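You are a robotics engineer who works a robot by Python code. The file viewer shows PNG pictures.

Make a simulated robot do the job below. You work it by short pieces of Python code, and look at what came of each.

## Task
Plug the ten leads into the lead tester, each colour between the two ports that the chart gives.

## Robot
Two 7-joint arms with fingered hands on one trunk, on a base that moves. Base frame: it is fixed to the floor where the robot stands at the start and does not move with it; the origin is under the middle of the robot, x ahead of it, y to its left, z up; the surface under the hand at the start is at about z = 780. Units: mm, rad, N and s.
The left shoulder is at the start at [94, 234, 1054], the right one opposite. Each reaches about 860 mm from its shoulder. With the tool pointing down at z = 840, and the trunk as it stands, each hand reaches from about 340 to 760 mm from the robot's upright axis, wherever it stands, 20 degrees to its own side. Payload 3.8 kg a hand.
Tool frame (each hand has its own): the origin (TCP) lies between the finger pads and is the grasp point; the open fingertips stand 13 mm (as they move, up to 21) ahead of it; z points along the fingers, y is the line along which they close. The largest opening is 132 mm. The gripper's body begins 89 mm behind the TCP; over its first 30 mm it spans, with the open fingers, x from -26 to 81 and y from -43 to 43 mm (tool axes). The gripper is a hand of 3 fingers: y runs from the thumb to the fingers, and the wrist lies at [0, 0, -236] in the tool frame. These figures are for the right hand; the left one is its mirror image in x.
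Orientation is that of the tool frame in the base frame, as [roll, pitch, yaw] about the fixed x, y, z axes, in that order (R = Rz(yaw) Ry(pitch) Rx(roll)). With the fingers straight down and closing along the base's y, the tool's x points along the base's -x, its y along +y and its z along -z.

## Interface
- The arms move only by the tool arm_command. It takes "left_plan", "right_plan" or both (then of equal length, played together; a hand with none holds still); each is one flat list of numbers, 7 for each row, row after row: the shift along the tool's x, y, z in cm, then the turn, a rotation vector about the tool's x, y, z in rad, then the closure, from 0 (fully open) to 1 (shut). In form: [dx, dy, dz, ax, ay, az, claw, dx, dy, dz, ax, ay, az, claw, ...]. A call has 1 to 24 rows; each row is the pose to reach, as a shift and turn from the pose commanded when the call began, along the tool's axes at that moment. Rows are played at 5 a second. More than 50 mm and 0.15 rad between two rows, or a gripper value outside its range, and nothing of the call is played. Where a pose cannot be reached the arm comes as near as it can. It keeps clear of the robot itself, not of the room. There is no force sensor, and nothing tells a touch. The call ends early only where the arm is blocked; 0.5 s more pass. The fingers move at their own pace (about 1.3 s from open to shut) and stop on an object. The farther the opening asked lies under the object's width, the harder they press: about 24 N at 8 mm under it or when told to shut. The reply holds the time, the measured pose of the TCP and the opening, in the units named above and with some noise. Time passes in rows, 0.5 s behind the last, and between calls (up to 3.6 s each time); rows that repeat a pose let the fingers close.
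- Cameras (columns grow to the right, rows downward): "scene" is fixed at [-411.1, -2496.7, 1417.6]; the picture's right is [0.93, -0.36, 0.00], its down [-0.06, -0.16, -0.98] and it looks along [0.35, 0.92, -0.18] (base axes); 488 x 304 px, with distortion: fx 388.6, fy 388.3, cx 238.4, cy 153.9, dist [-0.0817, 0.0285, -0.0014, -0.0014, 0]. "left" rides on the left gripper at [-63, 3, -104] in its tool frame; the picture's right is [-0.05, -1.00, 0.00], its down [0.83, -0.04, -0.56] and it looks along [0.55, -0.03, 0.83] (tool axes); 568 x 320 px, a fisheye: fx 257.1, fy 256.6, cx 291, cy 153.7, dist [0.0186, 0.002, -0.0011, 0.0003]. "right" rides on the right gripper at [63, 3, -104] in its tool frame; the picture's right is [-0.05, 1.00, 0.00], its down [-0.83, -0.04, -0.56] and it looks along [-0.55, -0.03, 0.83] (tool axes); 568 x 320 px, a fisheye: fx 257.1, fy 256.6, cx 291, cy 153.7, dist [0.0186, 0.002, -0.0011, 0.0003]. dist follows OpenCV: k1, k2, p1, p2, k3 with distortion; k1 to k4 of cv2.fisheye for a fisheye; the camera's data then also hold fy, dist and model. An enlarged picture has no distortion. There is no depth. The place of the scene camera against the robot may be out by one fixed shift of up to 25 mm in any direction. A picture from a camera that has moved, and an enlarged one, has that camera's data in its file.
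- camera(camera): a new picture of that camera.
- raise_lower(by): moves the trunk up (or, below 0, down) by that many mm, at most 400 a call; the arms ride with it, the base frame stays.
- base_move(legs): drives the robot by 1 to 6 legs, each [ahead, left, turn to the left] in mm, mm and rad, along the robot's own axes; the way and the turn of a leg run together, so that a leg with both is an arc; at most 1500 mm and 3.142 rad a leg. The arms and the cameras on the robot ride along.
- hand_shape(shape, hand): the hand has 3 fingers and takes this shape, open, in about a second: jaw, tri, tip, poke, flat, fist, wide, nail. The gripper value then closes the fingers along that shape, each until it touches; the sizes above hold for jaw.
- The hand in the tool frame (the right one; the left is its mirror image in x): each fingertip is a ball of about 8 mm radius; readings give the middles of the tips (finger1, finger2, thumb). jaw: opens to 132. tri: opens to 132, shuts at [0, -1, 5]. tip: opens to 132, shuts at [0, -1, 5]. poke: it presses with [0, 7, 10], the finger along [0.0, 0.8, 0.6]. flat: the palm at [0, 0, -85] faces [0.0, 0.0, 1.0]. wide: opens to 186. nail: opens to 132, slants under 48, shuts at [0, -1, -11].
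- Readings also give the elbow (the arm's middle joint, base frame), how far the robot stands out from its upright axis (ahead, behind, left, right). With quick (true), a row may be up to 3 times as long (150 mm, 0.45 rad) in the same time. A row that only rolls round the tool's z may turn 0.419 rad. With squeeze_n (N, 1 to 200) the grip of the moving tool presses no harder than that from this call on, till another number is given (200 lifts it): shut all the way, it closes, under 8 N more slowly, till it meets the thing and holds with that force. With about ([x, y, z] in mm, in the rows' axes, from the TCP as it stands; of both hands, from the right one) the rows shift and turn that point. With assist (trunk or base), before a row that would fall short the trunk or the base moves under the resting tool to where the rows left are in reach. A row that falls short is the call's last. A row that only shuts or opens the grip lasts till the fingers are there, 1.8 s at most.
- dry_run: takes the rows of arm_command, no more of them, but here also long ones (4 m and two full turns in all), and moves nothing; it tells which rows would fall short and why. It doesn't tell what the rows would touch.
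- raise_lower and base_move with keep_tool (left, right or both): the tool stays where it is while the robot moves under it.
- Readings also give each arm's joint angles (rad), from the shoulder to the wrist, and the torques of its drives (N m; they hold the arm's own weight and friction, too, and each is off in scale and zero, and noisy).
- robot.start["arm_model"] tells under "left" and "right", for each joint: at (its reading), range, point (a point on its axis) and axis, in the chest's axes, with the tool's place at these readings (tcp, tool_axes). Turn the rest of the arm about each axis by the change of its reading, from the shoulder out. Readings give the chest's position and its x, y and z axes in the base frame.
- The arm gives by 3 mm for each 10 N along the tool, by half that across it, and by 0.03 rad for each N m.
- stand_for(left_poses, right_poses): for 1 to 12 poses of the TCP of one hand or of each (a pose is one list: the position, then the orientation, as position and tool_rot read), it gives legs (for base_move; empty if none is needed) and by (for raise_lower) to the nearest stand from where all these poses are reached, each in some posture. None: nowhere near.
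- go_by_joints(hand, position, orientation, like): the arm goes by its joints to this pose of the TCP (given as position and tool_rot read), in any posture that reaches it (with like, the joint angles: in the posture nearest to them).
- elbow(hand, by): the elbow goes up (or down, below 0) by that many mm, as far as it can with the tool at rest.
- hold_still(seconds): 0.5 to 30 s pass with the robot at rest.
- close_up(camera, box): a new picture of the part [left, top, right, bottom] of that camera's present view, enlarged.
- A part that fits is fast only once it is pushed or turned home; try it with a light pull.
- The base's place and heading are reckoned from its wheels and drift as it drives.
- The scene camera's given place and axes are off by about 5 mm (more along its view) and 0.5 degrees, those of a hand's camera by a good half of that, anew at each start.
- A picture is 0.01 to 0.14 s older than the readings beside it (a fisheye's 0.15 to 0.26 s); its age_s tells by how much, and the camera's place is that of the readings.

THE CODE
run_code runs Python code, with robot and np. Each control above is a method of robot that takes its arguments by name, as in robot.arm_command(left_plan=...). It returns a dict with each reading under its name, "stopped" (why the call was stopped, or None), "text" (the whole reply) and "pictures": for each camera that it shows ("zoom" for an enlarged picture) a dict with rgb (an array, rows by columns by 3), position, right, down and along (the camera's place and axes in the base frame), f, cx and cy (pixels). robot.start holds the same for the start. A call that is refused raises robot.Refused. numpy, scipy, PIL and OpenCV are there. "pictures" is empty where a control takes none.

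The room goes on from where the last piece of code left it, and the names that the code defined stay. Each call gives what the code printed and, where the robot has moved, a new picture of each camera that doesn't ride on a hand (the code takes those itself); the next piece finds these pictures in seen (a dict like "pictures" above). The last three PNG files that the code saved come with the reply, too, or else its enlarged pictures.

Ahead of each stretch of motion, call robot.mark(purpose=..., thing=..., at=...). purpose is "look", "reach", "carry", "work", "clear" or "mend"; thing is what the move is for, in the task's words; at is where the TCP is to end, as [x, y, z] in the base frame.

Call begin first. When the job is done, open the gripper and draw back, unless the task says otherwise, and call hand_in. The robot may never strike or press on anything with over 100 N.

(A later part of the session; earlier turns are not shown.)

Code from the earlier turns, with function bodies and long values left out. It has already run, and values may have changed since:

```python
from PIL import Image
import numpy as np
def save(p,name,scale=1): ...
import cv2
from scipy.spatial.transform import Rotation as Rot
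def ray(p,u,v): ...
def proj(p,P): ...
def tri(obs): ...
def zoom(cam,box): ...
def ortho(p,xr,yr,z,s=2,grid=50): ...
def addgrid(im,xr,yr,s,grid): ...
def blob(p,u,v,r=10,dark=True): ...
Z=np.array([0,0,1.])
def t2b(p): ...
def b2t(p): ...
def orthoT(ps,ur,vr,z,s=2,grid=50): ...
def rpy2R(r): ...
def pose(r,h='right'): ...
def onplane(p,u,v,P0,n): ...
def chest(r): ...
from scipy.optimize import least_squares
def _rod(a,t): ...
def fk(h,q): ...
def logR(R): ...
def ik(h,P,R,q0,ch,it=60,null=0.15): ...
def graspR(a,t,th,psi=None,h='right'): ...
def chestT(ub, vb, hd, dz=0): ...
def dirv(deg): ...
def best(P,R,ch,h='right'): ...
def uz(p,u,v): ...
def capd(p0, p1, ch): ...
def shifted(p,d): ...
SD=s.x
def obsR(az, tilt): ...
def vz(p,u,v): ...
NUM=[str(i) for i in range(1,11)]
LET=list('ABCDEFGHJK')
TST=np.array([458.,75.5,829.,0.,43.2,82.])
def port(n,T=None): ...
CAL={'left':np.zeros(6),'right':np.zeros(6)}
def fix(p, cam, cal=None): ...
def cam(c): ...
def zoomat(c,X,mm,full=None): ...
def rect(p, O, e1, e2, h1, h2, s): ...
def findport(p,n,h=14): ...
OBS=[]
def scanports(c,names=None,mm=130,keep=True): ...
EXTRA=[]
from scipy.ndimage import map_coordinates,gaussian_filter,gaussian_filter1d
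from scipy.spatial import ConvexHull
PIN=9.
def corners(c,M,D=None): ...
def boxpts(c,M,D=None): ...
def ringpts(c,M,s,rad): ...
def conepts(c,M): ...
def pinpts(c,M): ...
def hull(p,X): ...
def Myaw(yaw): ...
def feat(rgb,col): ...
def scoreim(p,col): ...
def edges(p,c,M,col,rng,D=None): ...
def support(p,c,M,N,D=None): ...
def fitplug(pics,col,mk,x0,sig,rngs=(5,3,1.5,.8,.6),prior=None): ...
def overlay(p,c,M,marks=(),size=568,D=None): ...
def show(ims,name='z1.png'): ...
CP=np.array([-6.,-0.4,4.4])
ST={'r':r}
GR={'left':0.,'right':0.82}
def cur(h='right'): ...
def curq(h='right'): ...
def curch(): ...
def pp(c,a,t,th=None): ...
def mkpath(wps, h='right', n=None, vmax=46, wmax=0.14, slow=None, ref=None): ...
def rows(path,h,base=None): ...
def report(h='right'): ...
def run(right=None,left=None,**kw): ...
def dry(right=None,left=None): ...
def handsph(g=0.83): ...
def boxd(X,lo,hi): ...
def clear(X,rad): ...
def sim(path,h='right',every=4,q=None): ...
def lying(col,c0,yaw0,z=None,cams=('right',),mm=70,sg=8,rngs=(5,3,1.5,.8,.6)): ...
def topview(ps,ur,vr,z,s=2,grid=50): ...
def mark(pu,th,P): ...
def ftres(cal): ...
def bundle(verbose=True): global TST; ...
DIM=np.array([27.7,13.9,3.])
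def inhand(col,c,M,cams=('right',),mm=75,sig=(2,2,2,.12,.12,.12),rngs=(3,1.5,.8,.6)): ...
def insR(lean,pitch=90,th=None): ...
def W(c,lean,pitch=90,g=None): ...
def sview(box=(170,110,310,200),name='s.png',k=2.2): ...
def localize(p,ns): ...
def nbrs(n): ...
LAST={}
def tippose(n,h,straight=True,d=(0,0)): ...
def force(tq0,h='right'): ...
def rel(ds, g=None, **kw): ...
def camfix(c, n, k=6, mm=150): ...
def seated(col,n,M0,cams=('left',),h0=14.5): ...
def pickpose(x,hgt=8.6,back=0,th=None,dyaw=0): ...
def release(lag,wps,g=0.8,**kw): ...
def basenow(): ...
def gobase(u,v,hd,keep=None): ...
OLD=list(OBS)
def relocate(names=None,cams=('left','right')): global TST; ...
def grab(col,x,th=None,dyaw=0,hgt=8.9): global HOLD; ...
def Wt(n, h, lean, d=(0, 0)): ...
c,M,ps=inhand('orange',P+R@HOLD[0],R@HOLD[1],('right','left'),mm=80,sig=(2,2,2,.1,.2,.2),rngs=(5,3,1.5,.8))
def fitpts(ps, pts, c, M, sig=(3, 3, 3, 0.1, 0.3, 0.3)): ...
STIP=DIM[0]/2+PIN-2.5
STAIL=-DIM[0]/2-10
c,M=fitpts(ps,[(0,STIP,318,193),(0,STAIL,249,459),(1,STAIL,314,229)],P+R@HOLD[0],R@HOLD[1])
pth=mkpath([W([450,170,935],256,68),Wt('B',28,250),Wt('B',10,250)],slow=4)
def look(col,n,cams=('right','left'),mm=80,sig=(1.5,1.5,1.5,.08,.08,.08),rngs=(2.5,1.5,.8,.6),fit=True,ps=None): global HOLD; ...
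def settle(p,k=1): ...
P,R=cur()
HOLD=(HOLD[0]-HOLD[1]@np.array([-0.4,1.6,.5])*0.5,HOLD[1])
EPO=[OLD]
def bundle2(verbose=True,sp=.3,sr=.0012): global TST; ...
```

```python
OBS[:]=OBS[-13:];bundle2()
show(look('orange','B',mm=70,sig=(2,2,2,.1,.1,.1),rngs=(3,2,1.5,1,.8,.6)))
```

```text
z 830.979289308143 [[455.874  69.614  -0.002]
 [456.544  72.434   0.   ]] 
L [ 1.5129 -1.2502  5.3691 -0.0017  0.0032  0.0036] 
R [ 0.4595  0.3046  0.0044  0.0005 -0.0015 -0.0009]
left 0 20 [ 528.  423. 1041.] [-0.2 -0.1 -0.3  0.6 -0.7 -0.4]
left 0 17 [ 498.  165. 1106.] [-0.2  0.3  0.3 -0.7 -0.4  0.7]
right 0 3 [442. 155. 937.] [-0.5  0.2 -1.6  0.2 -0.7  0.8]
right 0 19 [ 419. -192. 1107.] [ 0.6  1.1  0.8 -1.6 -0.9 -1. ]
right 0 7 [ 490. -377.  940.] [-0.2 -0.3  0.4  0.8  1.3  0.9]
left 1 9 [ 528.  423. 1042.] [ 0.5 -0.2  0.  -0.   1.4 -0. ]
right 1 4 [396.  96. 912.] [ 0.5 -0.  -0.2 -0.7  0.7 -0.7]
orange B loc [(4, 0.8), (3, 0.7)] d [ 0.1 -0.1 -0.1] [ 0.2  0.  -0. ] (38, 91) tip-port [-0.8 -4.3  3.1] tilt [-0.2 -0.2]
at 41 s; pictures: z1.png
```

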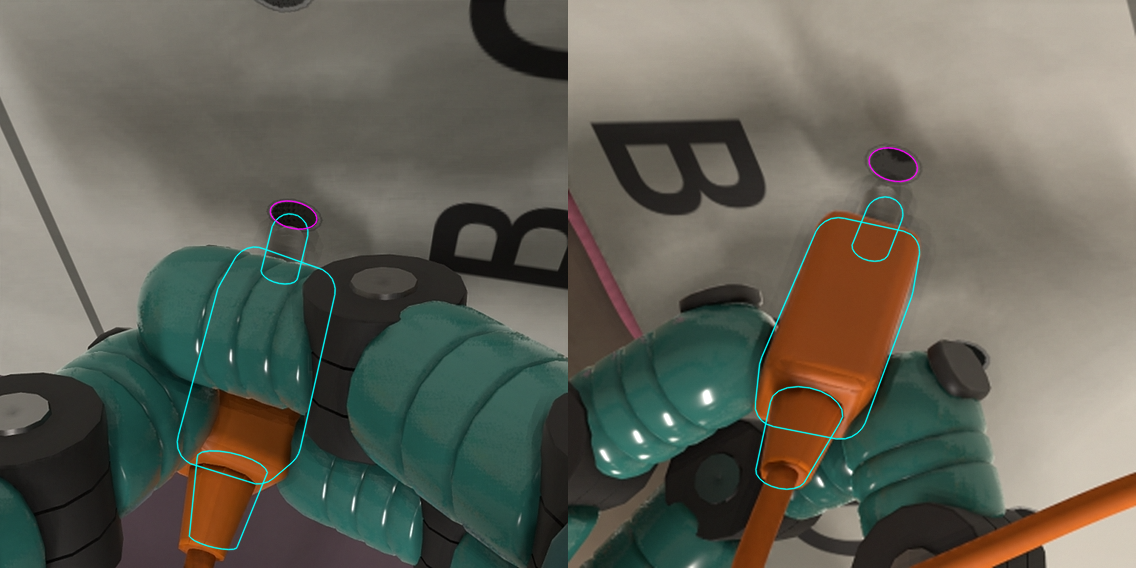

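```python
def fingersph():
    P,R=cur();S=[]
    for i,t in enumerate(ST['r']['right_fingertips']):
        t=np.array(t);sg=-1 if i==2 else 1;y=abs(t[1]) if i==2 else t[1];an=np.radians(np.interp(y,[-6,18,75],[50,32,10]))
        d=t+24*np.array([0,sg*np.sin(an),-np.cos(an)]);e=np.array([t[0],sg*(y*.55+(37 if i==2 else 30)),-45])
        for k in np.linspace(0,1,6): S.append((*(P+R@(t+(d-t)*k)),7.6+2.6*k))
        for k in np.linspace(.2,1,5): S.append((*(P+R@(d+(e-d)*k)),10.5+2*k))
    return np.array(S)
def contour(p,X,n):
    uv=proj(p,X);hv=ConvexHull(uv).vertices;H=uv[hv];X3=X[hv];H2=np.vstack([H,H[:1]]);X3=np.vstack([X3,X3[:1]]);d=np.r_[0,np.cumsum(np.linalg.norm(np.diff(H2,axis=0),axis=1))]
    s=np.linspace(0,d[-1],n,endpoint=False);at=lambda s,A:np.stack([np.interp(s%d[-1],d,A[:,k]) for k in range(A.shape[1])],1)
    Q=at(s,H2);T=at(s+d[-1]/150,H2)-at(s-d[-1]/150,H2);N=np.stack([T[:,1],-T[:,0]],1);N/=np.linalg.norm(N,axis=1)[:,None];N*=np.sign(((Q-Q.mean(0))*N).sum(1))[:,None]
    return Q,N,at(s,X3),H.astype(np.float32)
def edges2(p,c,M,col,rng,occ):
    ppm=p['f']/((c-p['position'])@p['along']);B=contour(p,boxpts(c,M),110);C=contour(p,conepts(c,M),36);pin=hull(p,pinpts(c,M)).astype(np.float32)
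    tail=hull(p,np.vstack([ringpts(c,M,STAIL,2.2),ringpts(c,M,STAIL-6,2.4)])).astype(np.float32)
    sc=scoreim(p,col);o=np.arange(-rng*ppm-4,rng*ppm+4.1,.5);out=[]
    for (Q,N,X3,H),ex in((B,[C[3],pin,tail]),(C,[B[3],tail])):
        for q,n,X_ in zip(Q,N,X3):
            if any(cv2.pointPolygonTest(e,(float(q[0]),float(q[1])),True)>-0.6*ppm for e in ex): continue
            d=X_-p['position'];L=np.linalg.norm(d);d/=L;w_=occ[:,:3]-p['position'];al=w_@d
            if ((np.linalg.norm(w_-al[:,None]*d,axis=1)<occ[:,3]+.3)&(al<L+2)).any(): continue
            X=q+o[:,None]*n
            if X.min()<0 or X.max()>567: continue
            v=map_coordinates(sc,[X[:,1],X[:,0]],order=1);g=gaussian_filter1d(v,2.5,order=1);ins=np.r_[np.full(8,v[0]),v[:-8]]
            w=g*np.exp(-(ins/0.6)**2)*np.exp(-(o/(rng*ppm*1.5))**2);w[:6]=0;w[-6:]=0;i=w.argmax()
            if w[i]>0.006: out.append((M.T@(X_-c),n,X[i],ppm))
    return out
def fitplug(pics,col,mk,x0,sig,rngs=(5,3,1.5,.8,.6),prior=None,pts=()):
    x=np.array(x0,float);prior=x.copy() if prior is None else prior;sig=np.array(sig,float);occ=fingersph();res=np.zeros(0)
    for rng in rngs:
        c,M,D=mk(x);E=[(p,edges2(p,c,M,col,rng,occ)) for p in pics];E=[(p,*[np.array([e[k] for e in es]) for k in range(4)]) for p,es in E if es]
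        def f(x):
            c,M,D=mk(x);return np.concatenate([((proj(p,c+L@M.T)-X)*N).sum(1)/ppm for p,L,N,X,ppm in E]+[np.zeros(0)])
        def g(x):
            c,M,D=mk(x);return np.concatenate([np.cross(ray(pics[i],u,v),c+M[:,0]*s-pics[i]['position'])/.15 for i,s,u,v in pts]+[(x-prior)/sig])
        for it in range(10):
            res=f(x);r2=g(x);I=np.eye(len(x))*sig*1e-3;J=np.stack([(f(x+e)-res) for e in I],1)*1e3;J2=np.stack([(g(x+e)-r2) for e in I],1)*1e3
            s=max(rng/4,.15)*(2 if it<3 else 1);w=1/(1+(res/s)**2)/max(s,.3)**2
            x=x-sig*np.linalg.solve(J.T@(J*w[:,None])+J2.T@J2,J.T@(w*res)+J2.T@r2)
    LAST['E']=E
    return x,(int((np.abs(res)<.25).sum()),len(res))
show(look('orange','B',sig=(2,2,2,.1,.1,.1),rngs=(3,2,1.5,1,.8,.6),ps=LAST['ps']))
```

```text
orange B loc [] d [-1.1  0.1 -2.1] [ 6.2  0.5 -1.7] (113, 128) tip-port [-0.4 -1.9  4.3] tilt [-1.5  0.9]
at 41 s; pictures: z1.png
```

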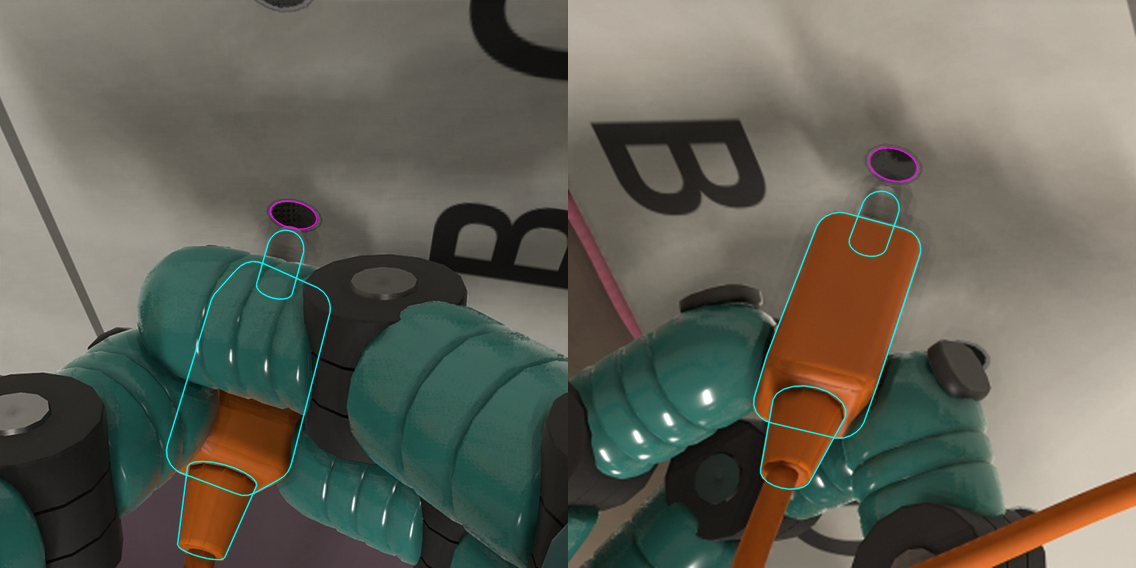

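```python
def insert(col,n,over=4.5,d=(0,0)):
    P0,R0_=cur();c,M=P0+R0_@HOLD[0],R0_@HOLD[1];h0=(c+M[:,0]*(DIM[0]/2+PIN)-port(n))[2]
    LAST['tq']=np.array(ST['r']['right_joint torques']);P,R=tippose(n,0,d=d);mark('work',col+' lead',P-Z*9)
    pth=mkpath([(P+Z*2.5,R)],vmax=7,wmax=.05)+[(P+Z*k,R,1.) for k in(1,-2,-5,-8,-11,-9-over)]
    run(pth);lag=cur()[0]-pth[-1][0];LAST['lag']=lag;print('push: lag',np.round(lag,1),'depth %.1f'%(P[2]-cur()[0][2]),'F',force(LAST['tq']));return P[2]-cur()[0][2]
def pull(up=3.6):
    P,R=cur();lag=LAST['lag'];cmd=P+Z*up;dz=lag[2]+up
    rel([Z*dz*.55+lag*[.3,.3,0],Z*dz+lag*[.5,.5,0]]);LAST['lagp']=cmd[2]-cur()[0][2];F=force(LAST['tq']);print('pull: rose %.1f'%(cur()[0][2]-P[2]),'F',F);return cur()[0][2]-P[2],F[2]
dp=insert('orange','B')
if dp>7.5: pull()
P,R=cur();show(seated('orange','B',R@HOLD[1],('left','right')))
```

```text
right t 42.9 pinch [414.2 217.4 852.2] w 4.0 q [ 2.46  0.68 -1.82  2.26 -2.26  0.8   2.61] el [ 466. -153. 1191.] stopped None
push: lag [-2.2  1.9  3.4] depth 10.1 F [1.3 2.  5.9]
right t 43.5 pinch [413.1 218.1 852.2] w 3.5 q [ 2.47  0.67 -1.82  2.26 -2.23  0.8   2.6 ] el [ 467. -153. 1193.] stopped None
pull: rose 0.1 F [ 2.9  1.6 -5.7]
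left 2 0.7; right 4 1.4; orange B gap 0.92 tilt [-0.2  0.6] (99, 115)
at 44 s; pictures: scene, z1.png
```

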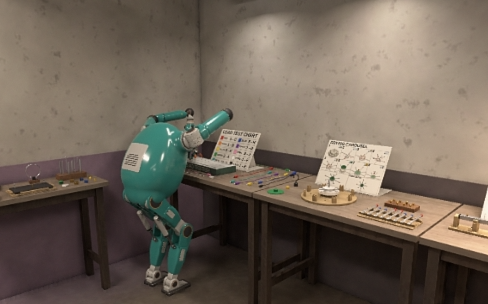

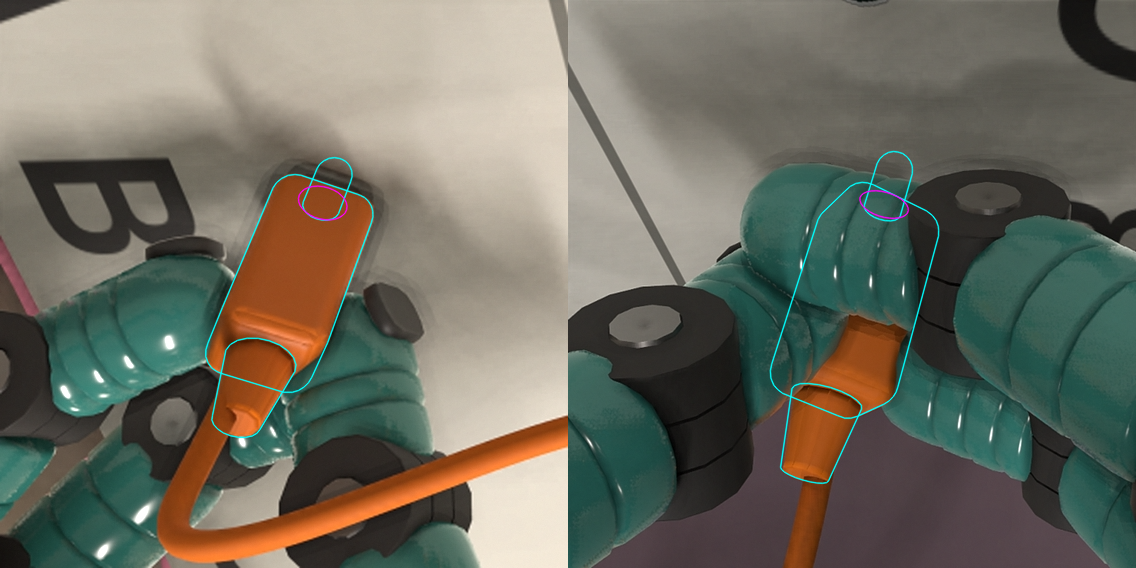

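```python
P,R=cur();e=W([440,0,935],235,70);mark('clear','orange lead',e[0])
def release(wps,g=0.8,st=1,**kw):
    P,R=cur();GR['right']=g;lag=LAST.get('lagp',0)
    return run([(P-Z*lag,R,1.),(P-Z*lag,R,g)]+[(P_-Z*lag*max(0,1-i/3),R_,g_) for i,(P_,R_,g_) in enumerate(settle(mkpath(wps,**kw),st))])
release([(P+Z*14+dirv(250)*38,R),e])
pl=cam('left');save(pl,'l.png',2);save(cam('right'),'r.png',1.6);sview((180,130,250,180))
```

```text
right t 46.6 pinch [443.2   0.7 937.6] w 26.0 q [ 2.66  1.31 -1.75  2.35 -1.23  1.14  1.87] el [ 394. -346. 1228.] stopped None
at 47 s; pictures: scene, l.png, r.png, s.png
```

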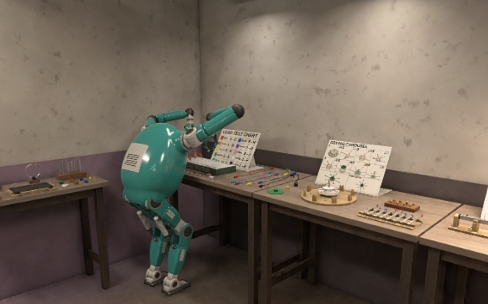

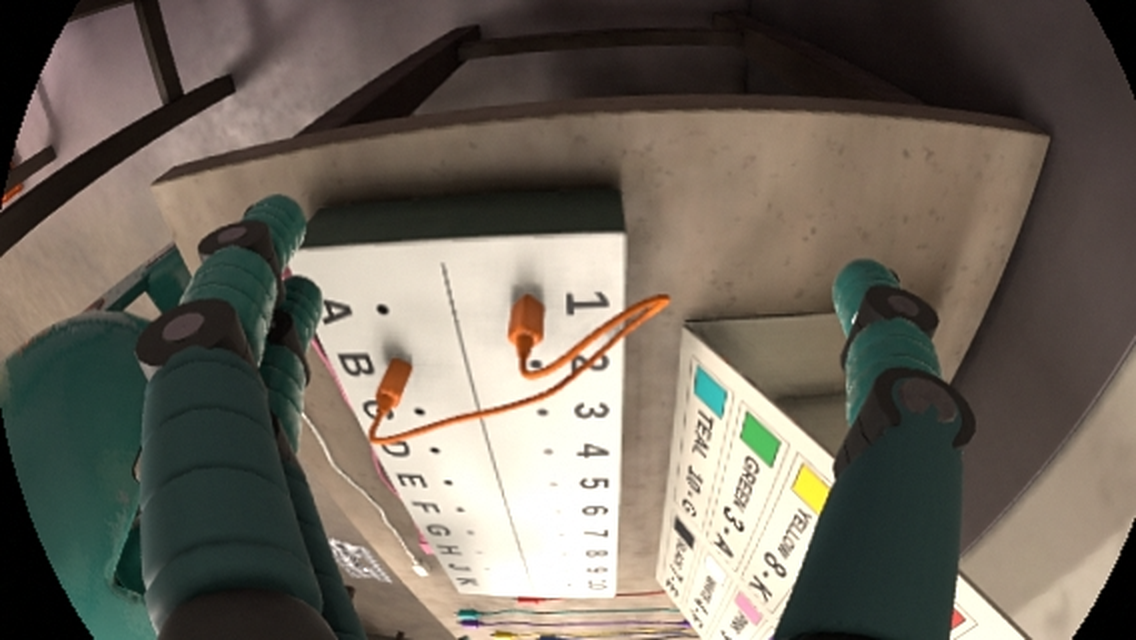

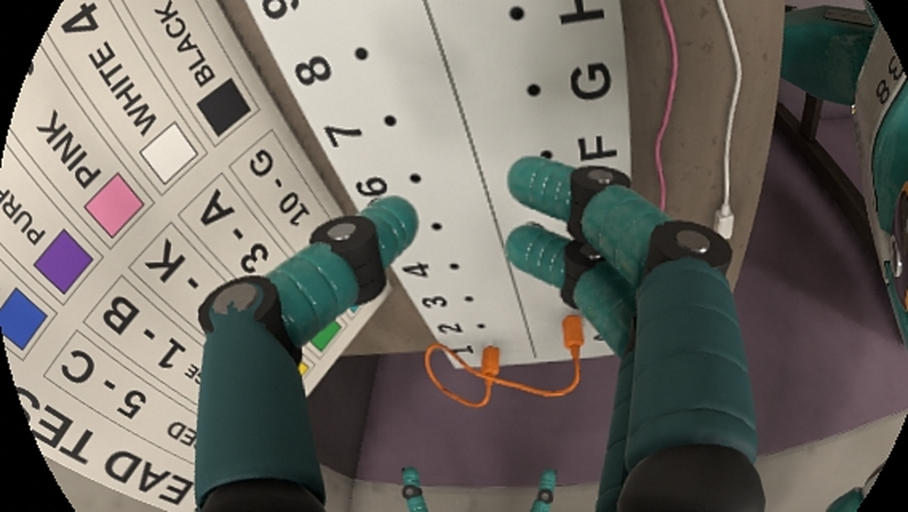

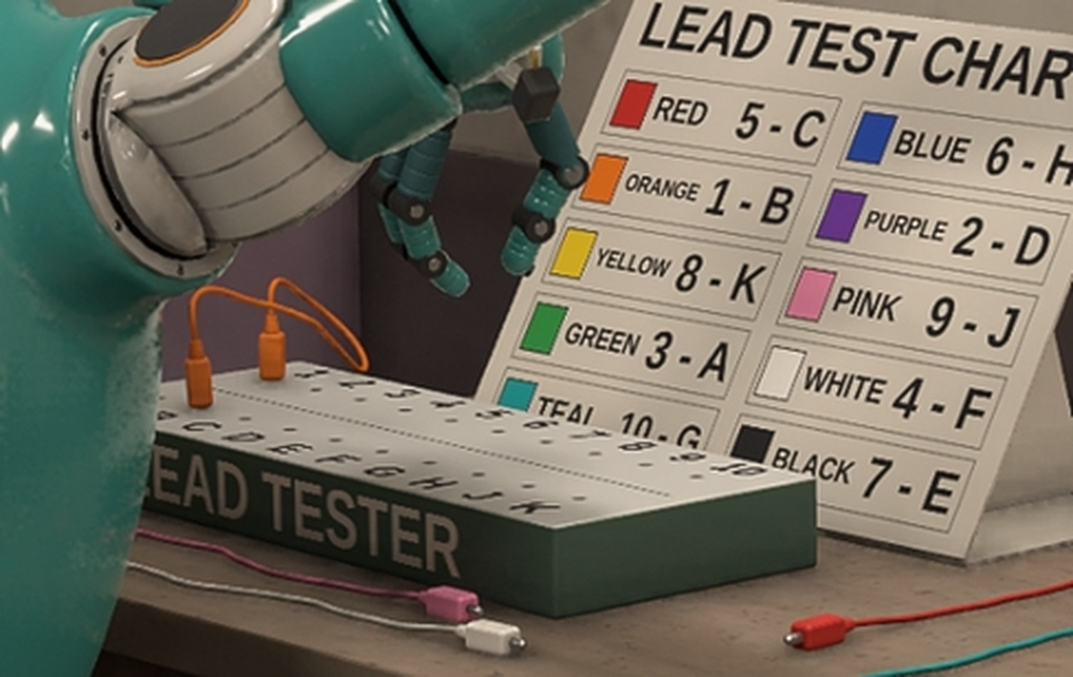

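```python
def carve(col,ps,lo,hi,step=2.,thr=.45,dil=2):
    g=np.stack(np.meshgrid(*[np.arange(a,b,step) for a,b in zip(lo,hi)],indexing='ij'),-1).reshape(-1,3)
    for p in ps:
        m=(scoreim(p,col)<thr).astype(np.uint8);m=cv2.dilate(m,np.ones((dil*2+1,)*2,np.uint8));uv=np.round(proj(p,g)).astype(int);H,W_=m.shape
        ok=(uv[:,0]>=0)&(uv[:,0]<W_)&(uv[:,1]>=0)&(uv[:,1]<H);g=g[ok];uv=uv[ok];g=g[m[uv[:,1],uv[:,0]]>0]
    return g
def plotvox(gs,ur=(340,640),vr=(-180,340),s=2,name='z1.png'):
    im=np.full(((ur[1]-ur[0])*s,(vr[1]-vr[0])*s,3),60,np.uint8)
    px=lambda X:(int((vr[1]-X[1])*s),int((ur[1]-X[0])*s))
    for g in gs:
        for X in g[np.argsort(g[:,2])]: cv2.circle(im,px(X),2,[int(v) for v in cv2.applyColorMap(np.array([[np.clip((X[2]-830)*255/120,0,255)]],np.uint8),cv2.COLORMAP_JET)[0,0,::-1]],-1)
    for n in NUM+LET: cv2.circle(im,px(port(n)),7,(255,255,255),1);cv2.putText(im,n,(px(port(n))[0]+8,px(port(n))[1]+18),0,.5,(255,255,255))
    for k in range(0,121,20): cv2.putText(im,str(k),(10+k*2,im.shape[0]-8),0,.5,[int(v) for v in cv2.applyColorMap(np.array([[k*255//120]],np.uint8),cv2.COLORMAP_JET)[0,0,::-1]])
    Image.fromarray(im).save(name)
def scenez(box):
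    p=zoom('scene',box);q=dict(p);q['position']=b2t(np.array(p['position'])+SD)
    for k in('right','down','along'): q[k]=b2t(p[k])
    return q
ps=[zoomat('left',[490,230,870],260),zoomat('right',[490,230,870],260),scenez((185,150,215,170))]
g=carve('orange',ps[:2],[380,150,830],[620,330,950]);g3=carve('orange',ps,[380,150,830],[620,330,950],dil=8);print(len(g),len(g3));plotvox([g3])
print(scanports('right',['6','7','8','9','G','H','J'],mm=150))
```

```text
7994 19866
{'6': array([-0.35, -2.42]), '7': array([-0.48, -2.29]), '8': array([-0.62, -2.36]), '9': array([-0.74, -2.45]), 'G': array([-0.61, -1.78]), 'H': array([-0.84, -1.81])}
at 47 s; pictures: z1.png
```

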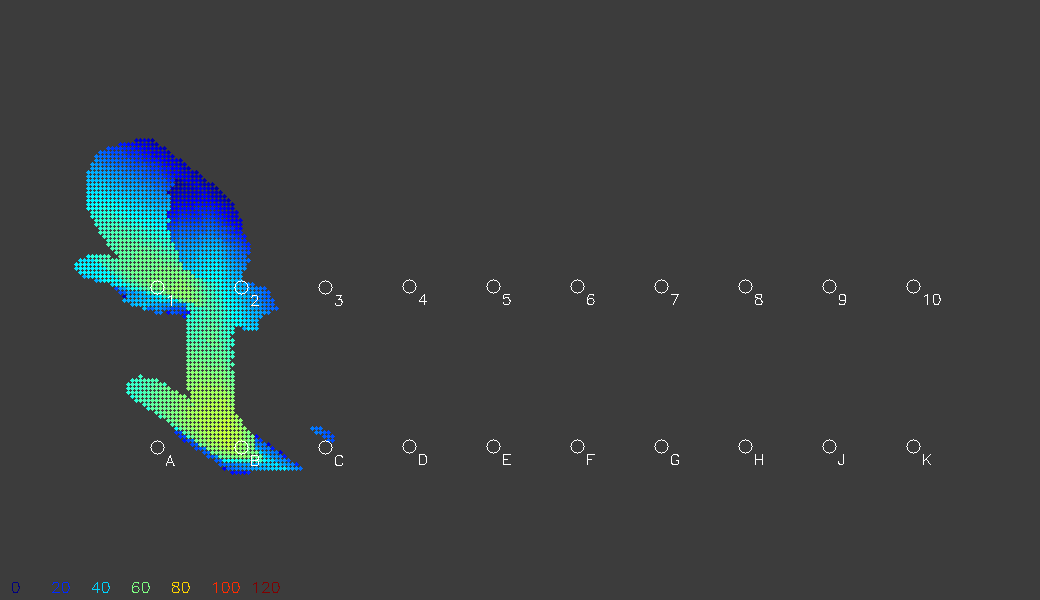

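```python
DONE={'1':'orange','B':'orange'}
def plugclear(P,R,g=1.,skip=()):
    S=handsph(.9)
    if g>=1:
        S=S.copy();S[:4,1]-=np.linspace(18,11,4);S[4:8,1]-=np.linspace(11,3,4)
    X=S[:,:3]@R.T+P;o=(99,None)
    for n in DONE:
        if n in skip: continue
        q=port(n);h=X[:,2]-q[2];d=np.hypot(X[:,0]-q[0],X[:,1]-q[1])
        e=np.minimum(np.hypot(np.maximum(d-9,0),np.maximum(h-29,0)),np.hypot(np.maximum(d-4.5,0),np.maximum(h-39,0)))-S[:,3]
        if e.min()<o[0]: o=(round(e.min()),n)
    return o
def topre(col,x,via=(),th=None,dyaw=0,hgt=36,back=10,go=True,z=None):
    pre=pickpose(x,hgt,back,th,dyaw);pth=settle(mkpath(list(via)+[(*pre,.83)],slow=8));sim(pth,every=0)
    txt=robot.dry_run(right_plan=rows(pth[::-2][::-1]+[(*pickpose(x,8.5,0,th,dyaw),.83)],'right'))['text'].split('\n')[0];print(txt)
    if not go or 'every row' not in txt: return None,None
    mark('reach',col+' lead',pickpose(x,8.9,0,th,dyaw)[0]);run(pth)
    return lying(col,x,x[3],z=x[2],mm=75)
xr,ims=topre('red',np.array([427,-289,787.3,182]),[W([440,-230,900],195,20)]);show(ims)
```

```text
14 rows; clearance {'table': (27, 13), 'tester': (71, 11), 'chart': (33, 13), 'wall': (171, 13), 'hook': (317, 12)}
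every row is in reach
right t 49.9 pinch [ 439.9 -287.6  815.3] w 21.9 q [ 2.13  1.38 -2.17  1.51 -0.78  1.83  1.59] el [ 416. -386. 1122.] stopped None
red [ 428.1 -290.1  787.1  185. ] (96, 96)
at 50 s; pictures: scene, z1.png
```

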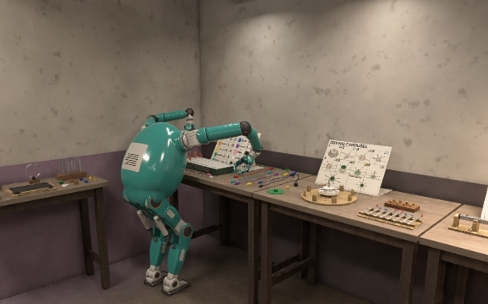

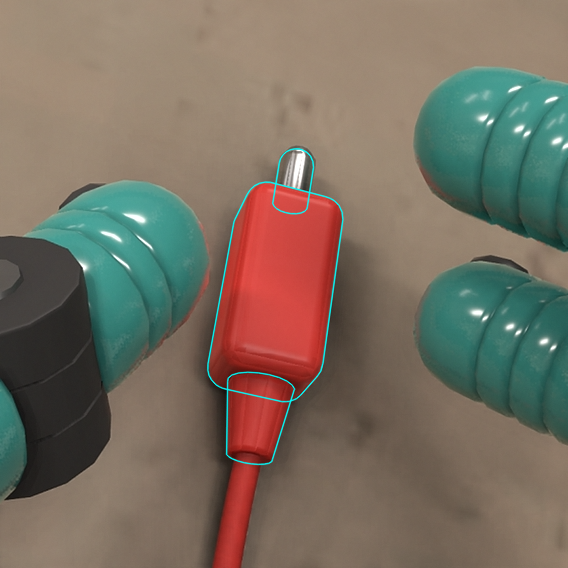

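```python
OFF=8.0
def grab(col,x,th=None,dyaw=0,hgt=8.4,side=0):
    global HOLD
    P1,R1=pickpose(x,hgt,0,th,dyaw);mark('reach',col+' lead',P1);s=np.cross(Z,dirv(x[3]))*side
    pth=mkpath([(P1+Z*1.5+s,R1,.85)],vmax=14,slow=3)+[(P1+s*.5,R1,.9),(P1,R1,1.),(P1,R1,1.),(P1,R1,1.)]
    ok=run(pth);ft=np.array(ST['r']['right_fingertips']);print(ST['r']['right_fingertips'],'gap %.1f'%(np.linalg.norm(ft[1]-ft[2])-16));P,R=cur()
    c,M,ps=inhand(col,x[:3],Myaw(x[3]),sig=(1,2,.5,.05,.03,.1));HOLD=(R.T@(c-P),R.T@M)
    print('pinch in plug frame',np.round(M.T@(P+R@CP-c),1));return [overlay(ps[0],c,M)]
show(grab('red',xr))
for ln in(230,245,260,275): print(ln,plugclear(*Wt('C',-9,ln)))
pth=settle(mkpath([W([412,-292,950],190,25),W([415,-260,1075],210,60),W([450,-150,1140],230,82),W([462,-15,1095],245,90),W([440,120,965],250,90),Wt('C',32,250),Wt('C',10,250)],vmax=42,slow=4))
sim(pth,every=5);dry(pth)
```

```text
right t 51.9 pinch [ 439.7 -291.5  790.4] w 9.1 q [ 2.08  1.33 -2.17  1.49 -0.82  1.8   1.55] el [ 424. -376. 1108.] stopped None
[[11.9, 0.3, 0.4], [-12.4, 13.9, 4.9], [-0.5, -8.1, 0.8]] gap 9.3
red shift(a,side,top) [-0.3 -0.9  0. ] rot deg [0.1 0.1 3.4] (14, 15)
pinch in plug frame [-10.9   4.    3.3]
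230 (21, 'B')
245 (25, 'B')
260 (28, 'B')
275 (31, 'B')
4 [ 2.7   1.85 -1.97  2.02 -0.95  2.01  1.84] e1 m0.00 [ 288. -466. 1164.]
5 [ 2.7   1.9  -1.82  2.06 -0.95  2.01  1.83] e18 m0.00 [ 276. -471. 1160.]
6 [ 2.6   1.93 -1.57  2.1  -0.94  2.01  1.8 ] e24 m0.00 [ 268. -475. 1159.]
7 [ 2.38  1.95 -1.23  2.12 -0.92  2.01  1.75] e17 m0.00 [ 260. -477. 1159.]
9 [ 1.98  1.97 -0.63  2.11 -0.88  1.96  1.63] e0 m0.04 [ 247. -478. 1166.]
14 [ 2.22  1.66 -0.79  2.15 -0.98  1.53  1.51] e0 m0.36 [ 336. -436. 1174.]
19 [ 2.11  1.18 -1.    2.31 -1.47  1.25  1.82] e0 m0.20 [ 448. -326. 1141.]
24 [ 1.96  0.85 -1.21  2.29 -1.91  1.18  2.07] e0 m0.23 [ 488. -240. 1067.]
26 [ 1.94  0.84 -1.21  2.29 -1.93  1.18  2.07] e0 m0.23 [ 488. -239. 1060.]
27 rows; clearance {'table': (24, 0), 'tester': (24, 25), 'chart': (40, 0), 'wall': (191, 0), 'hook': (319, 0)}
right hand would fall short: row 4, 5 (row 4: joint 1, 6 at its end (1 is at the shoulder); short by 41.0 mm and 0.227 rad; another posture of the arm reaches the last pose; with assist the robot looks for a place from which the rows are in reach)
right fingertips at the last pose, as now bent (base frame): [[335.0, 294.0, 867.0], [313.0, 311.0, 873.0], [338.0, 307.0, 874.0]]
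at 52 s; pictures: scene, z1.png
```

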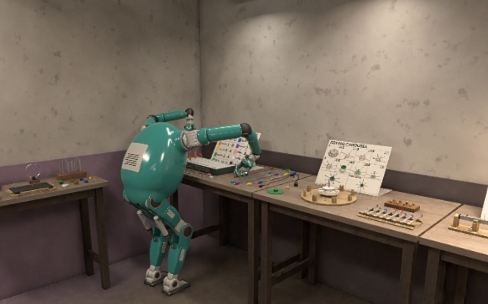

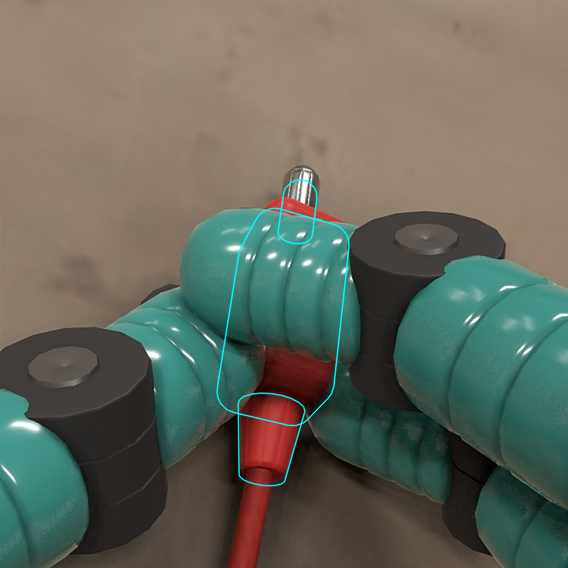

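```python
def tipsin(c,M):
    P,R=cur();print('tips in plug frame (a,side,top):',[list(np.round(M.T@(P+R@np.array(t)-c),1)) for t in ST['r']['right_fingertips']])
P,R=cur();c,M=P+R@HOLD[0],R@HOLD[1];ps=[zoomat('right',c+M[:,0]*3,75)]
mk=lambda x:(c+M@x[:3],M@Rot.from_rotvec(x[3:]).as_matrix(),DIM)
x,q=fitplug(ps,'red',mk,np.zeros(6),[3,2,.5,.05,.03,.1],(3,2,1,.6),pts=[(0,STIP,301,182)]);c,M,_=mk(x);print(np.round(x[:3],1),np.round(np.degrees(x[3:]),1),q);tipsin(c,M)
pL=zoomat('left',c,100)
show([overlay(ps[0],c,M,[(P+R@np.array(t),7.3) for t in ST['r']['right_fingertips']]),overlay(pL,c,M)]);print(force(np.zeros(7)),ST['r']['right_joint torques'])
```

```text
[ 1.2 -0.2  0.3] [ 0.4 -2.  -0.5] (11, 16)
tips in plug frame (a,side,top): [[np.float64(-5.4), np.float64(10.2), np.float64(19.5)], [np.float64(-12.6), np.float64(-11.5), np.float64(2.9)], [np.float64(-13.3), np.float64(13.5), np.float64(7.2)]]
[-17.3  -2.1 -19.4] [14.11, 2.88, 5.46, -0.42, 0.34, 1.01, 0.04]
at 52 s; pictures: z1.png
```

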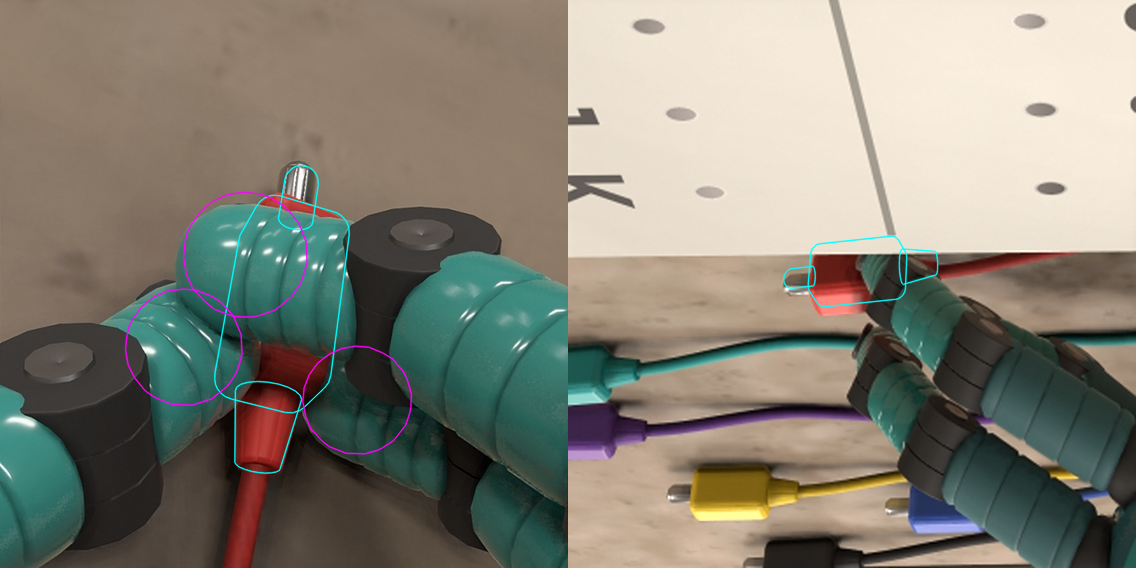

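```python
OFF=5.5;PSI=np.radians(20.)
P1,R1=pickpose(xr,13);mark('mend','red lead',P1)
P,R=cur();GR['right']=.84
run([(P+[0,0,.5],R,1.),(P+[0,0,.5],R,.84)]+settle(mkpath([(P1+[3.5,-2,1.8],R1)],vmax=6)))
xr,ims=lying('red',xr,xr[3],z=787.5,mm=75);show(ims);tipsin(xr[:3],Myaw(xr[3]))
```

```text
right t 53.9 pinch [ 437.7 -291.3  794.9] w 21.5 q [ 2.09  1.34 -2.17  1.51 -0.81  1.8   1.59] el [ 425. -379. 1115.] stopped None
red [ 426.8 -290.2  787.9  190.4] (103, 103)
tips in plug frame (a,side,top): [[np.float64(1.0), np.float64(-9.3), np.float64(26.2)], [np.float64(-11.5), np.float64(-16.6), np.float64(7.8)], [np.float64(-9.3), np.float64(23.2), np.float64(6.3)]]
at 54 s; pictures: scene, z1.png
```

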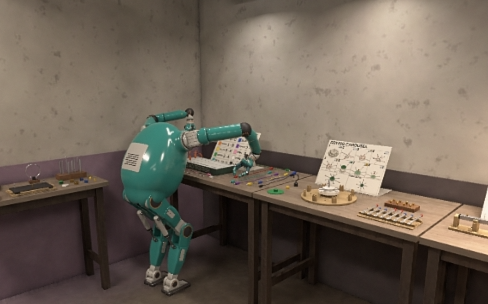

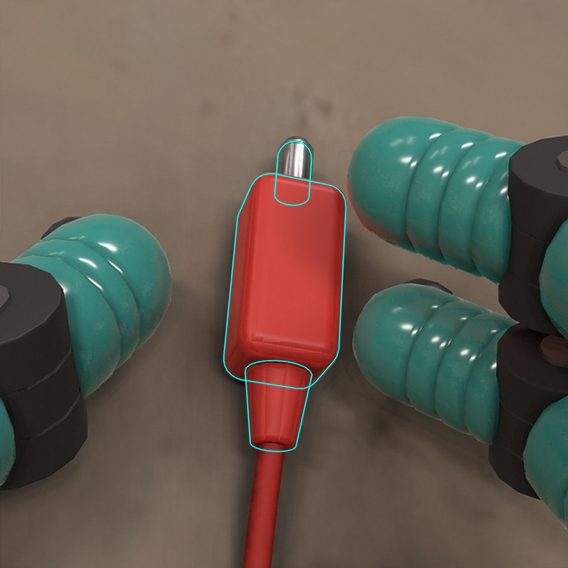

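```python
import re
def cmdoff(h='right',n=4):
    # commanded minus measured position (table frame), read from the fingertips that a dry run reports
    P,R=pose(ST['r'],h);ft=np.array(ST['r'][h+'_fingertips']);o=[]
    for k in range(n):
        d=R.T@(np.ones(3)*k/n)
        t=robot.dry_run(**{h+'_plan':[*map(float,d/10),0,0,0,GR[h]]})['text'];F=np.array(eval(re.search(h+r' fingertips.*?(\[\[.*\]\])',t).group(1)))
        o.append((F-(P+(ft+d)@R.T)).mean(0))
    return b2t(np.mean(o,0))
print(cmdoff(),cmdoff('left'));print(robot.dry_run(right_plan=[0,0,0,0,0,0,.84]).keys())
```

```text
[-1.3492231  -0.13515887 -1.44768307] [ 0.04586887 -0.53175205  0.2197222 ]
dict_keys(['stopped', 'text', 'every row is in reach', 'right fingertips at the last pose, as now bent (base frame)', 'pictures'])
at 54 s; pictures: scene
```

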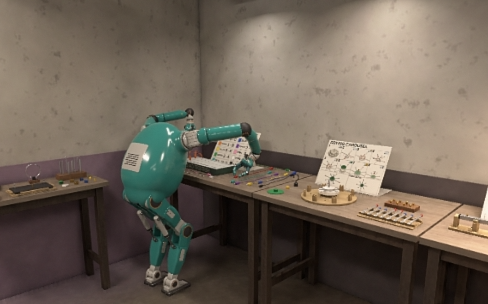

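```python
def shifted_path(pth,off):
    return [(P_-off*min(1,(i+1)/3),R_,g_) for i,(P_,R_,g_) in enumerate(pth)]
def go(pth,left=None,**kw):  # aim by the commanded pose rather than the measured one
    return run(shifted_path(pth,cmdoff(n=2)),left,**kw)
def grab(col,x,th=None,dyaw=0,hgt=9.2,side=0,fit=True):
    global HOLD
    P1,R1=pickpose(x,hgt,0,th,dyaw);mark('reach',col+' lead',P1);s=np.cross(Z,dirv(x[3]))*side
    w=[(P1+Z*9+s,R1,.85)] if (cur()[0]-P1)[2]>14 else []
    go(mkpath(w+[(P1+Z*1.3+s,R1,.85)],vmax=14,slow=2.5))
    P,R=cur();e=P1+R1@CP-P-R@CP;print('err',np.round(e,1));e[2]=np.clip(e[2],-2,1)
    run([(P+e*.7,R,.88),(P+e,R,.92),(P+e,R,1.),(P+e,R,1.),(P+e,R,1.)]);ft=np.array(ST['r']['right_fingertips']);print(ST['r']['right_fingertips'],'gap %.1f'%(np.linalg.norm(ft[1]-ft[2])-16));P,R=cur()
    c,M,ps=inhand(col,x[:3],Myaw(x[3]),sig=(1.5,2,.5,.05,.03,.1) if fit else (1e-3,)*6);HOLD=(R.T@(c-P),R.T@M);tipsin(c,M)
    return [overlay(ps[0],c,M)]
def tipsin(c,M):
    P,R=cur();print('tips in plug frame (a,side,top):',[[round(float(v),1) for v in M.T@(P+R@np.array(t)-c)] for t in ST['r']['right_fingertips']])
xr[2]=787.5;show(grab('red',xr))
```

```text
right t 54.8 pinch [ 432.7 -290.5  791.9] w 20.3 q [ 2.1   1.33 -2.17  1.57 -0.87  1.79  1.58] el [ 427. -376. 1114.] stopped None
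err [-0.5  1.3 -2.2]
right t 56.7 pinch [ 432.9 -288.3  789.8] w 10.5 q [ 2.1   1.32 -2.17  1.56 -0.86  1.78  1.58] el [ 423. -375. 1113.] stopped None
[[12.3, -0.3, -0.9], [-12.0, 14.5, 4.8], [0.3, -7.6, 1.0]] gap 9.6
red shift(a,side,top) [ 0.2  1.  -0. ] rot deg [-0.   0.1  3.8] (4, 9)
tips in plug frame (a,side,top): [[-1.2, 4.5, 19.6], [-7.7, -17.3, 1.6], [-7.0, 7.6, 7.0]]
at 57 s; pictures: scene, z1.png
```

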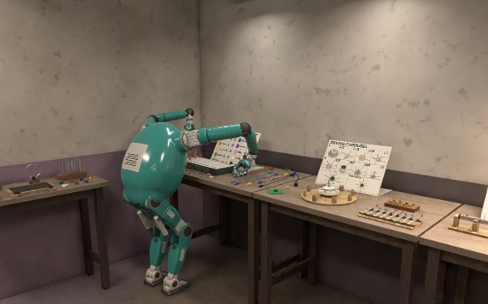

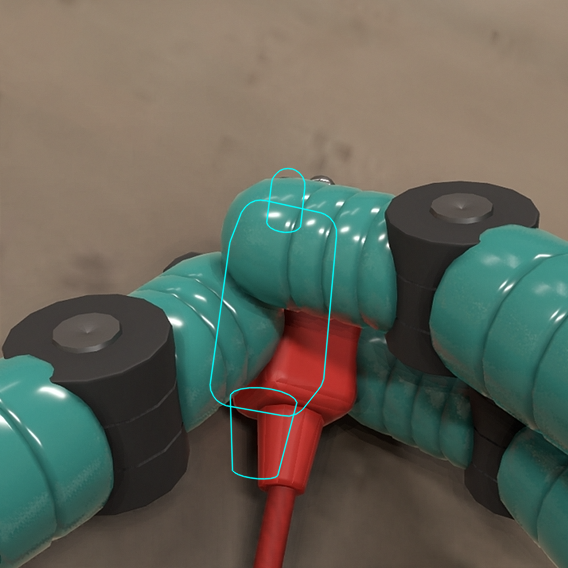

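```python
P,R=cur();c,M=P+R@HOLD[0],R@HOLD[1];c=c-M[:,1]*4.5;ps=[zoomat('right',c+M[:,0]*3,75)]
mk=lambda x:(c+M@x[:3],M@Rot.from_rotvec(x[3:]).as_matrix(),DIM)
x,q=fitplug(ps,'red',mk,np.zeros(6),[2,2,.7,.15,.05,.1],(4,3,2,1,.6));c,M,_=mk(x);print(np.round(x[:3],1),np.round(np.degrees(x[3:]),1),q);tipsin(c,M)
show([overlay(ps[0],c,M)]);HOLD=(R.T@(c-P),R.T@M);print(np.round(HOLD[0],1),np.round(HOLD[1],2))
def carry1(n,lean,v0,u0,ud=462):
    p_=port(n)
    return [W([u0-8,v0,930],200,30),W([425,min(v0+45,-245),1060],225,72),W([450,-140,1138],238,92),W([ud,p_[1]-190,1095],(238+lean)/2,92),W([(ud+p_[0])/2,p_[1]-58,965],lean,90),Wt(n,32,lean),Wt(n,10,lean)]
pth=settle(mkpath(carry1('C',255,-288,432),vmax=42,slow=4))
sim(pth,every=3);dry(pth)
```

```text
[-1.6  0.   0.3] [ 9.3 -0.1 -2.4] (26, 32)
tips in plug frame (a,side,top): [[-0.0, 12.0, 17.6], [-5.6, -12.7, 3.4], [-5.9, 12.8, 4.7]]
[-5.8  2.6  9.9] [[ 0.52  0.45  0.72]
 [ 0.16 -0.89  0.44]
 [ 0.84 -0.11 -0.54]]
2 [ 2.47  1.65 -2.12  1.94 -1.01  1.82  1.74] e0 m0.18 [ 344. -433. 1168.]
5 [ 2.58  1.91 -1.77  2.14 -1.06  1.93  1.69] e0 m0.08 [ 274. -474. 1155.]
8 [ 2.23  2.07 -1.12  2.22 -0.98  1.82  1.47] e0 m0.19 [ 222. -488. 1153.]
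11 [ 2.18  2.12 -0.86  2.18 -0.85  1.62  1.29] e0 m0.33 [ 201. -490. 1158.]
14 [ 2.19  1.83 -0.79  2.16 -0.89  1.45  1.39] e0 m0.35 [ 289. -463. 1168.]
17 [ 2.17  1.48 -0.86  2.23 -1.14  1.32  1.6 ] e0 m0.28 [ 386. -399. 1165.]
20 [ 2.1   1.18 -1.02  2.3  -1.46  1.21  1.79] e0 m0.21 [ 449. -327. 1137.]
23 [ 1.99  0.91 -1.17  2.22 -1.69  1.1   1.74] e0 m0.29 [ 484. -254. 1083.]
26 [ 1.92  0.88 -1.23  2.22 -1.79  1.07  1.74] e0 m0.29 [ 486. -251. 1060.]
27 [ 1.92  0.88 -1.23  2.22 -1.79  1.07  1.74] e0 m0.29 [ 486. -251. 1059.]
28 rows; clearance {'table': (22, 0), 'tester': (19, 27), 'chart': (34, 0), 'wall': (200, 0), 'hook': (330, 0)}
every row is in reach
right fingertips at the last pose, as now bent (base frame): [[337.0, 297.0, 862.0], [311.0, 309.0, 867.0], [337.0, 311.0, 868.0]]
at 57 s; pictures: scene, z1.png
```

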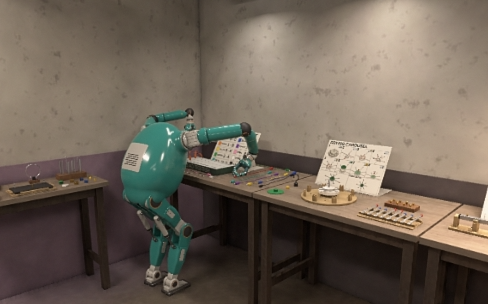

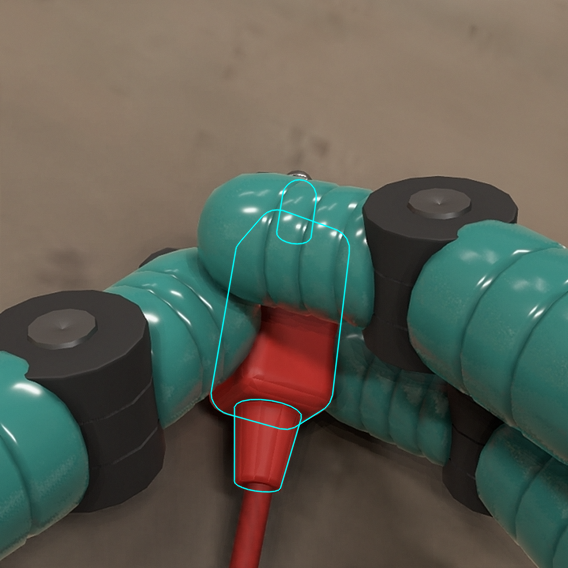

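```python
def docarry(col,n,w,k=3):
    mark('carry',col+' lead',Wt(n,-9,250)[0])
    pth=settle(mkpath(w,vmax=47,wmax=.145,slow=5))
    if len(pth)<=24: return go(pth)
    return run(mkpath(w[:k],vmax=44)) and go(settle(mkpath(w[k:],vmax=42,slow=4)))
docarry('red','C',carry1('C',255,-288,432))
ims=look('red','C',sig=(2,2,2,.1,.1,.1),rngs=(4,3,2,1.5,1,.6));show(ims);save(cam('left'),'l.png',1.5)
```

```text
right t 60.3 pinch [ 446.3 -138.9 1137.7] w 7.1 q [ 2.61  1.94 -1.19  2.16 -0.86  1.51  1.35] el [ 255. -477. 1163.] stopped None
right t 63.8 pinch [420.3 173.  867.3] w 4.1 q [ 2.21  0.93 -1.53  2.22 -1.74  0.82  1.8 ] el [ 481. -245. 1132.] stopped None
red C loc [(0, 0.0), (4, 0.8)] d [ 0.9  0.7 -2. ] [ 5.3 -8.8 -3.7] (78, 99) tip-port [-0.2 -3.4  7.7] tilt [-6.1 -7.3]
at 64 s; pictures: scene, z1.png, l.png
```

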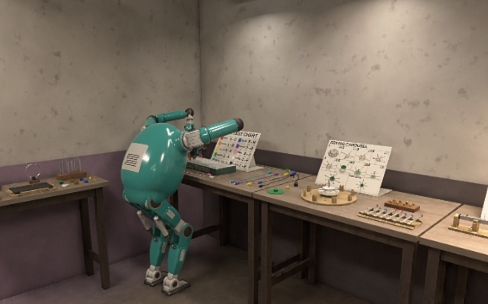

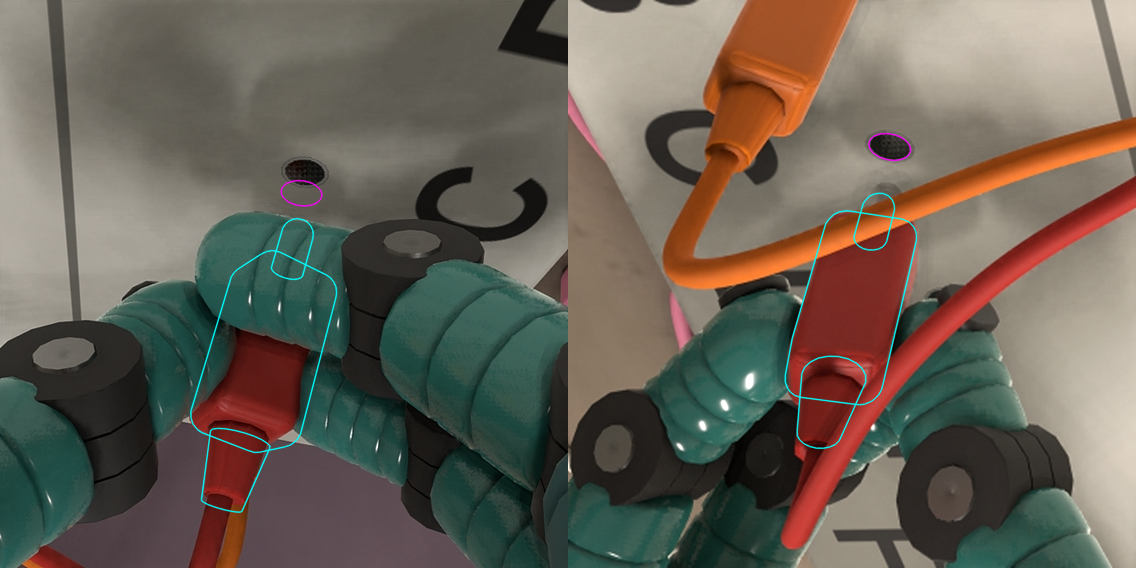

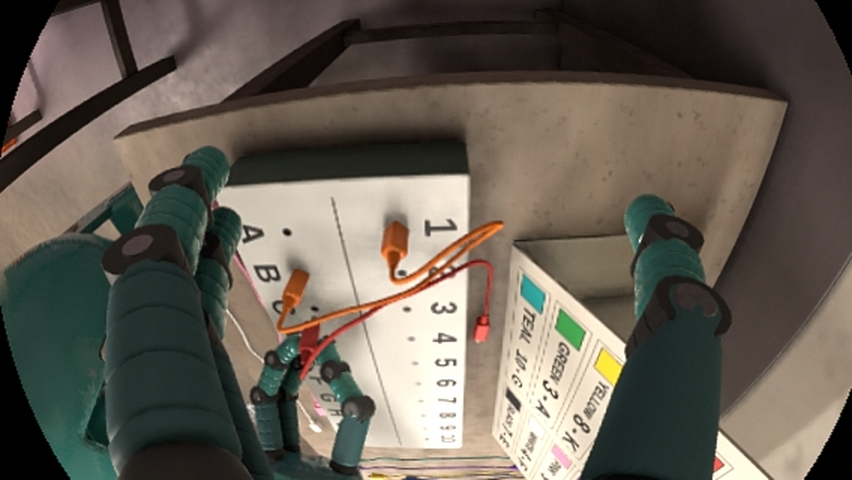

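```python
e=W([440,-40,1145],235,90);mark('mend','red lead',e[0])
pth=settle(mkpath([W([425,150,980],250,90),W([440,70,1110],242,90),e],vmax=32),2);sim(pth,every=0);run(pth)
sview((175,115,255,185));save(cam('left'),'l.png',1.5);save(zoomat('right',[470,-30,900],400),'r.png',1.4)
```

```text
16 rows; clearance {'table': (84, 0), 'tester': (33, 0), 'chart': (185, 0), 'wall': (338, 0), 'hook': (385, 15)}
right t 67.1 pinch [ 437.1  -35.5 1146.2] w 4.1 q [ 2.61  1.58 -1.09  2.17 -0.98  1.48  1.77] el [ 340. -412. 1211.] stopped None
at 68 s; pictures: scene, s.png, l.png, r.png
```

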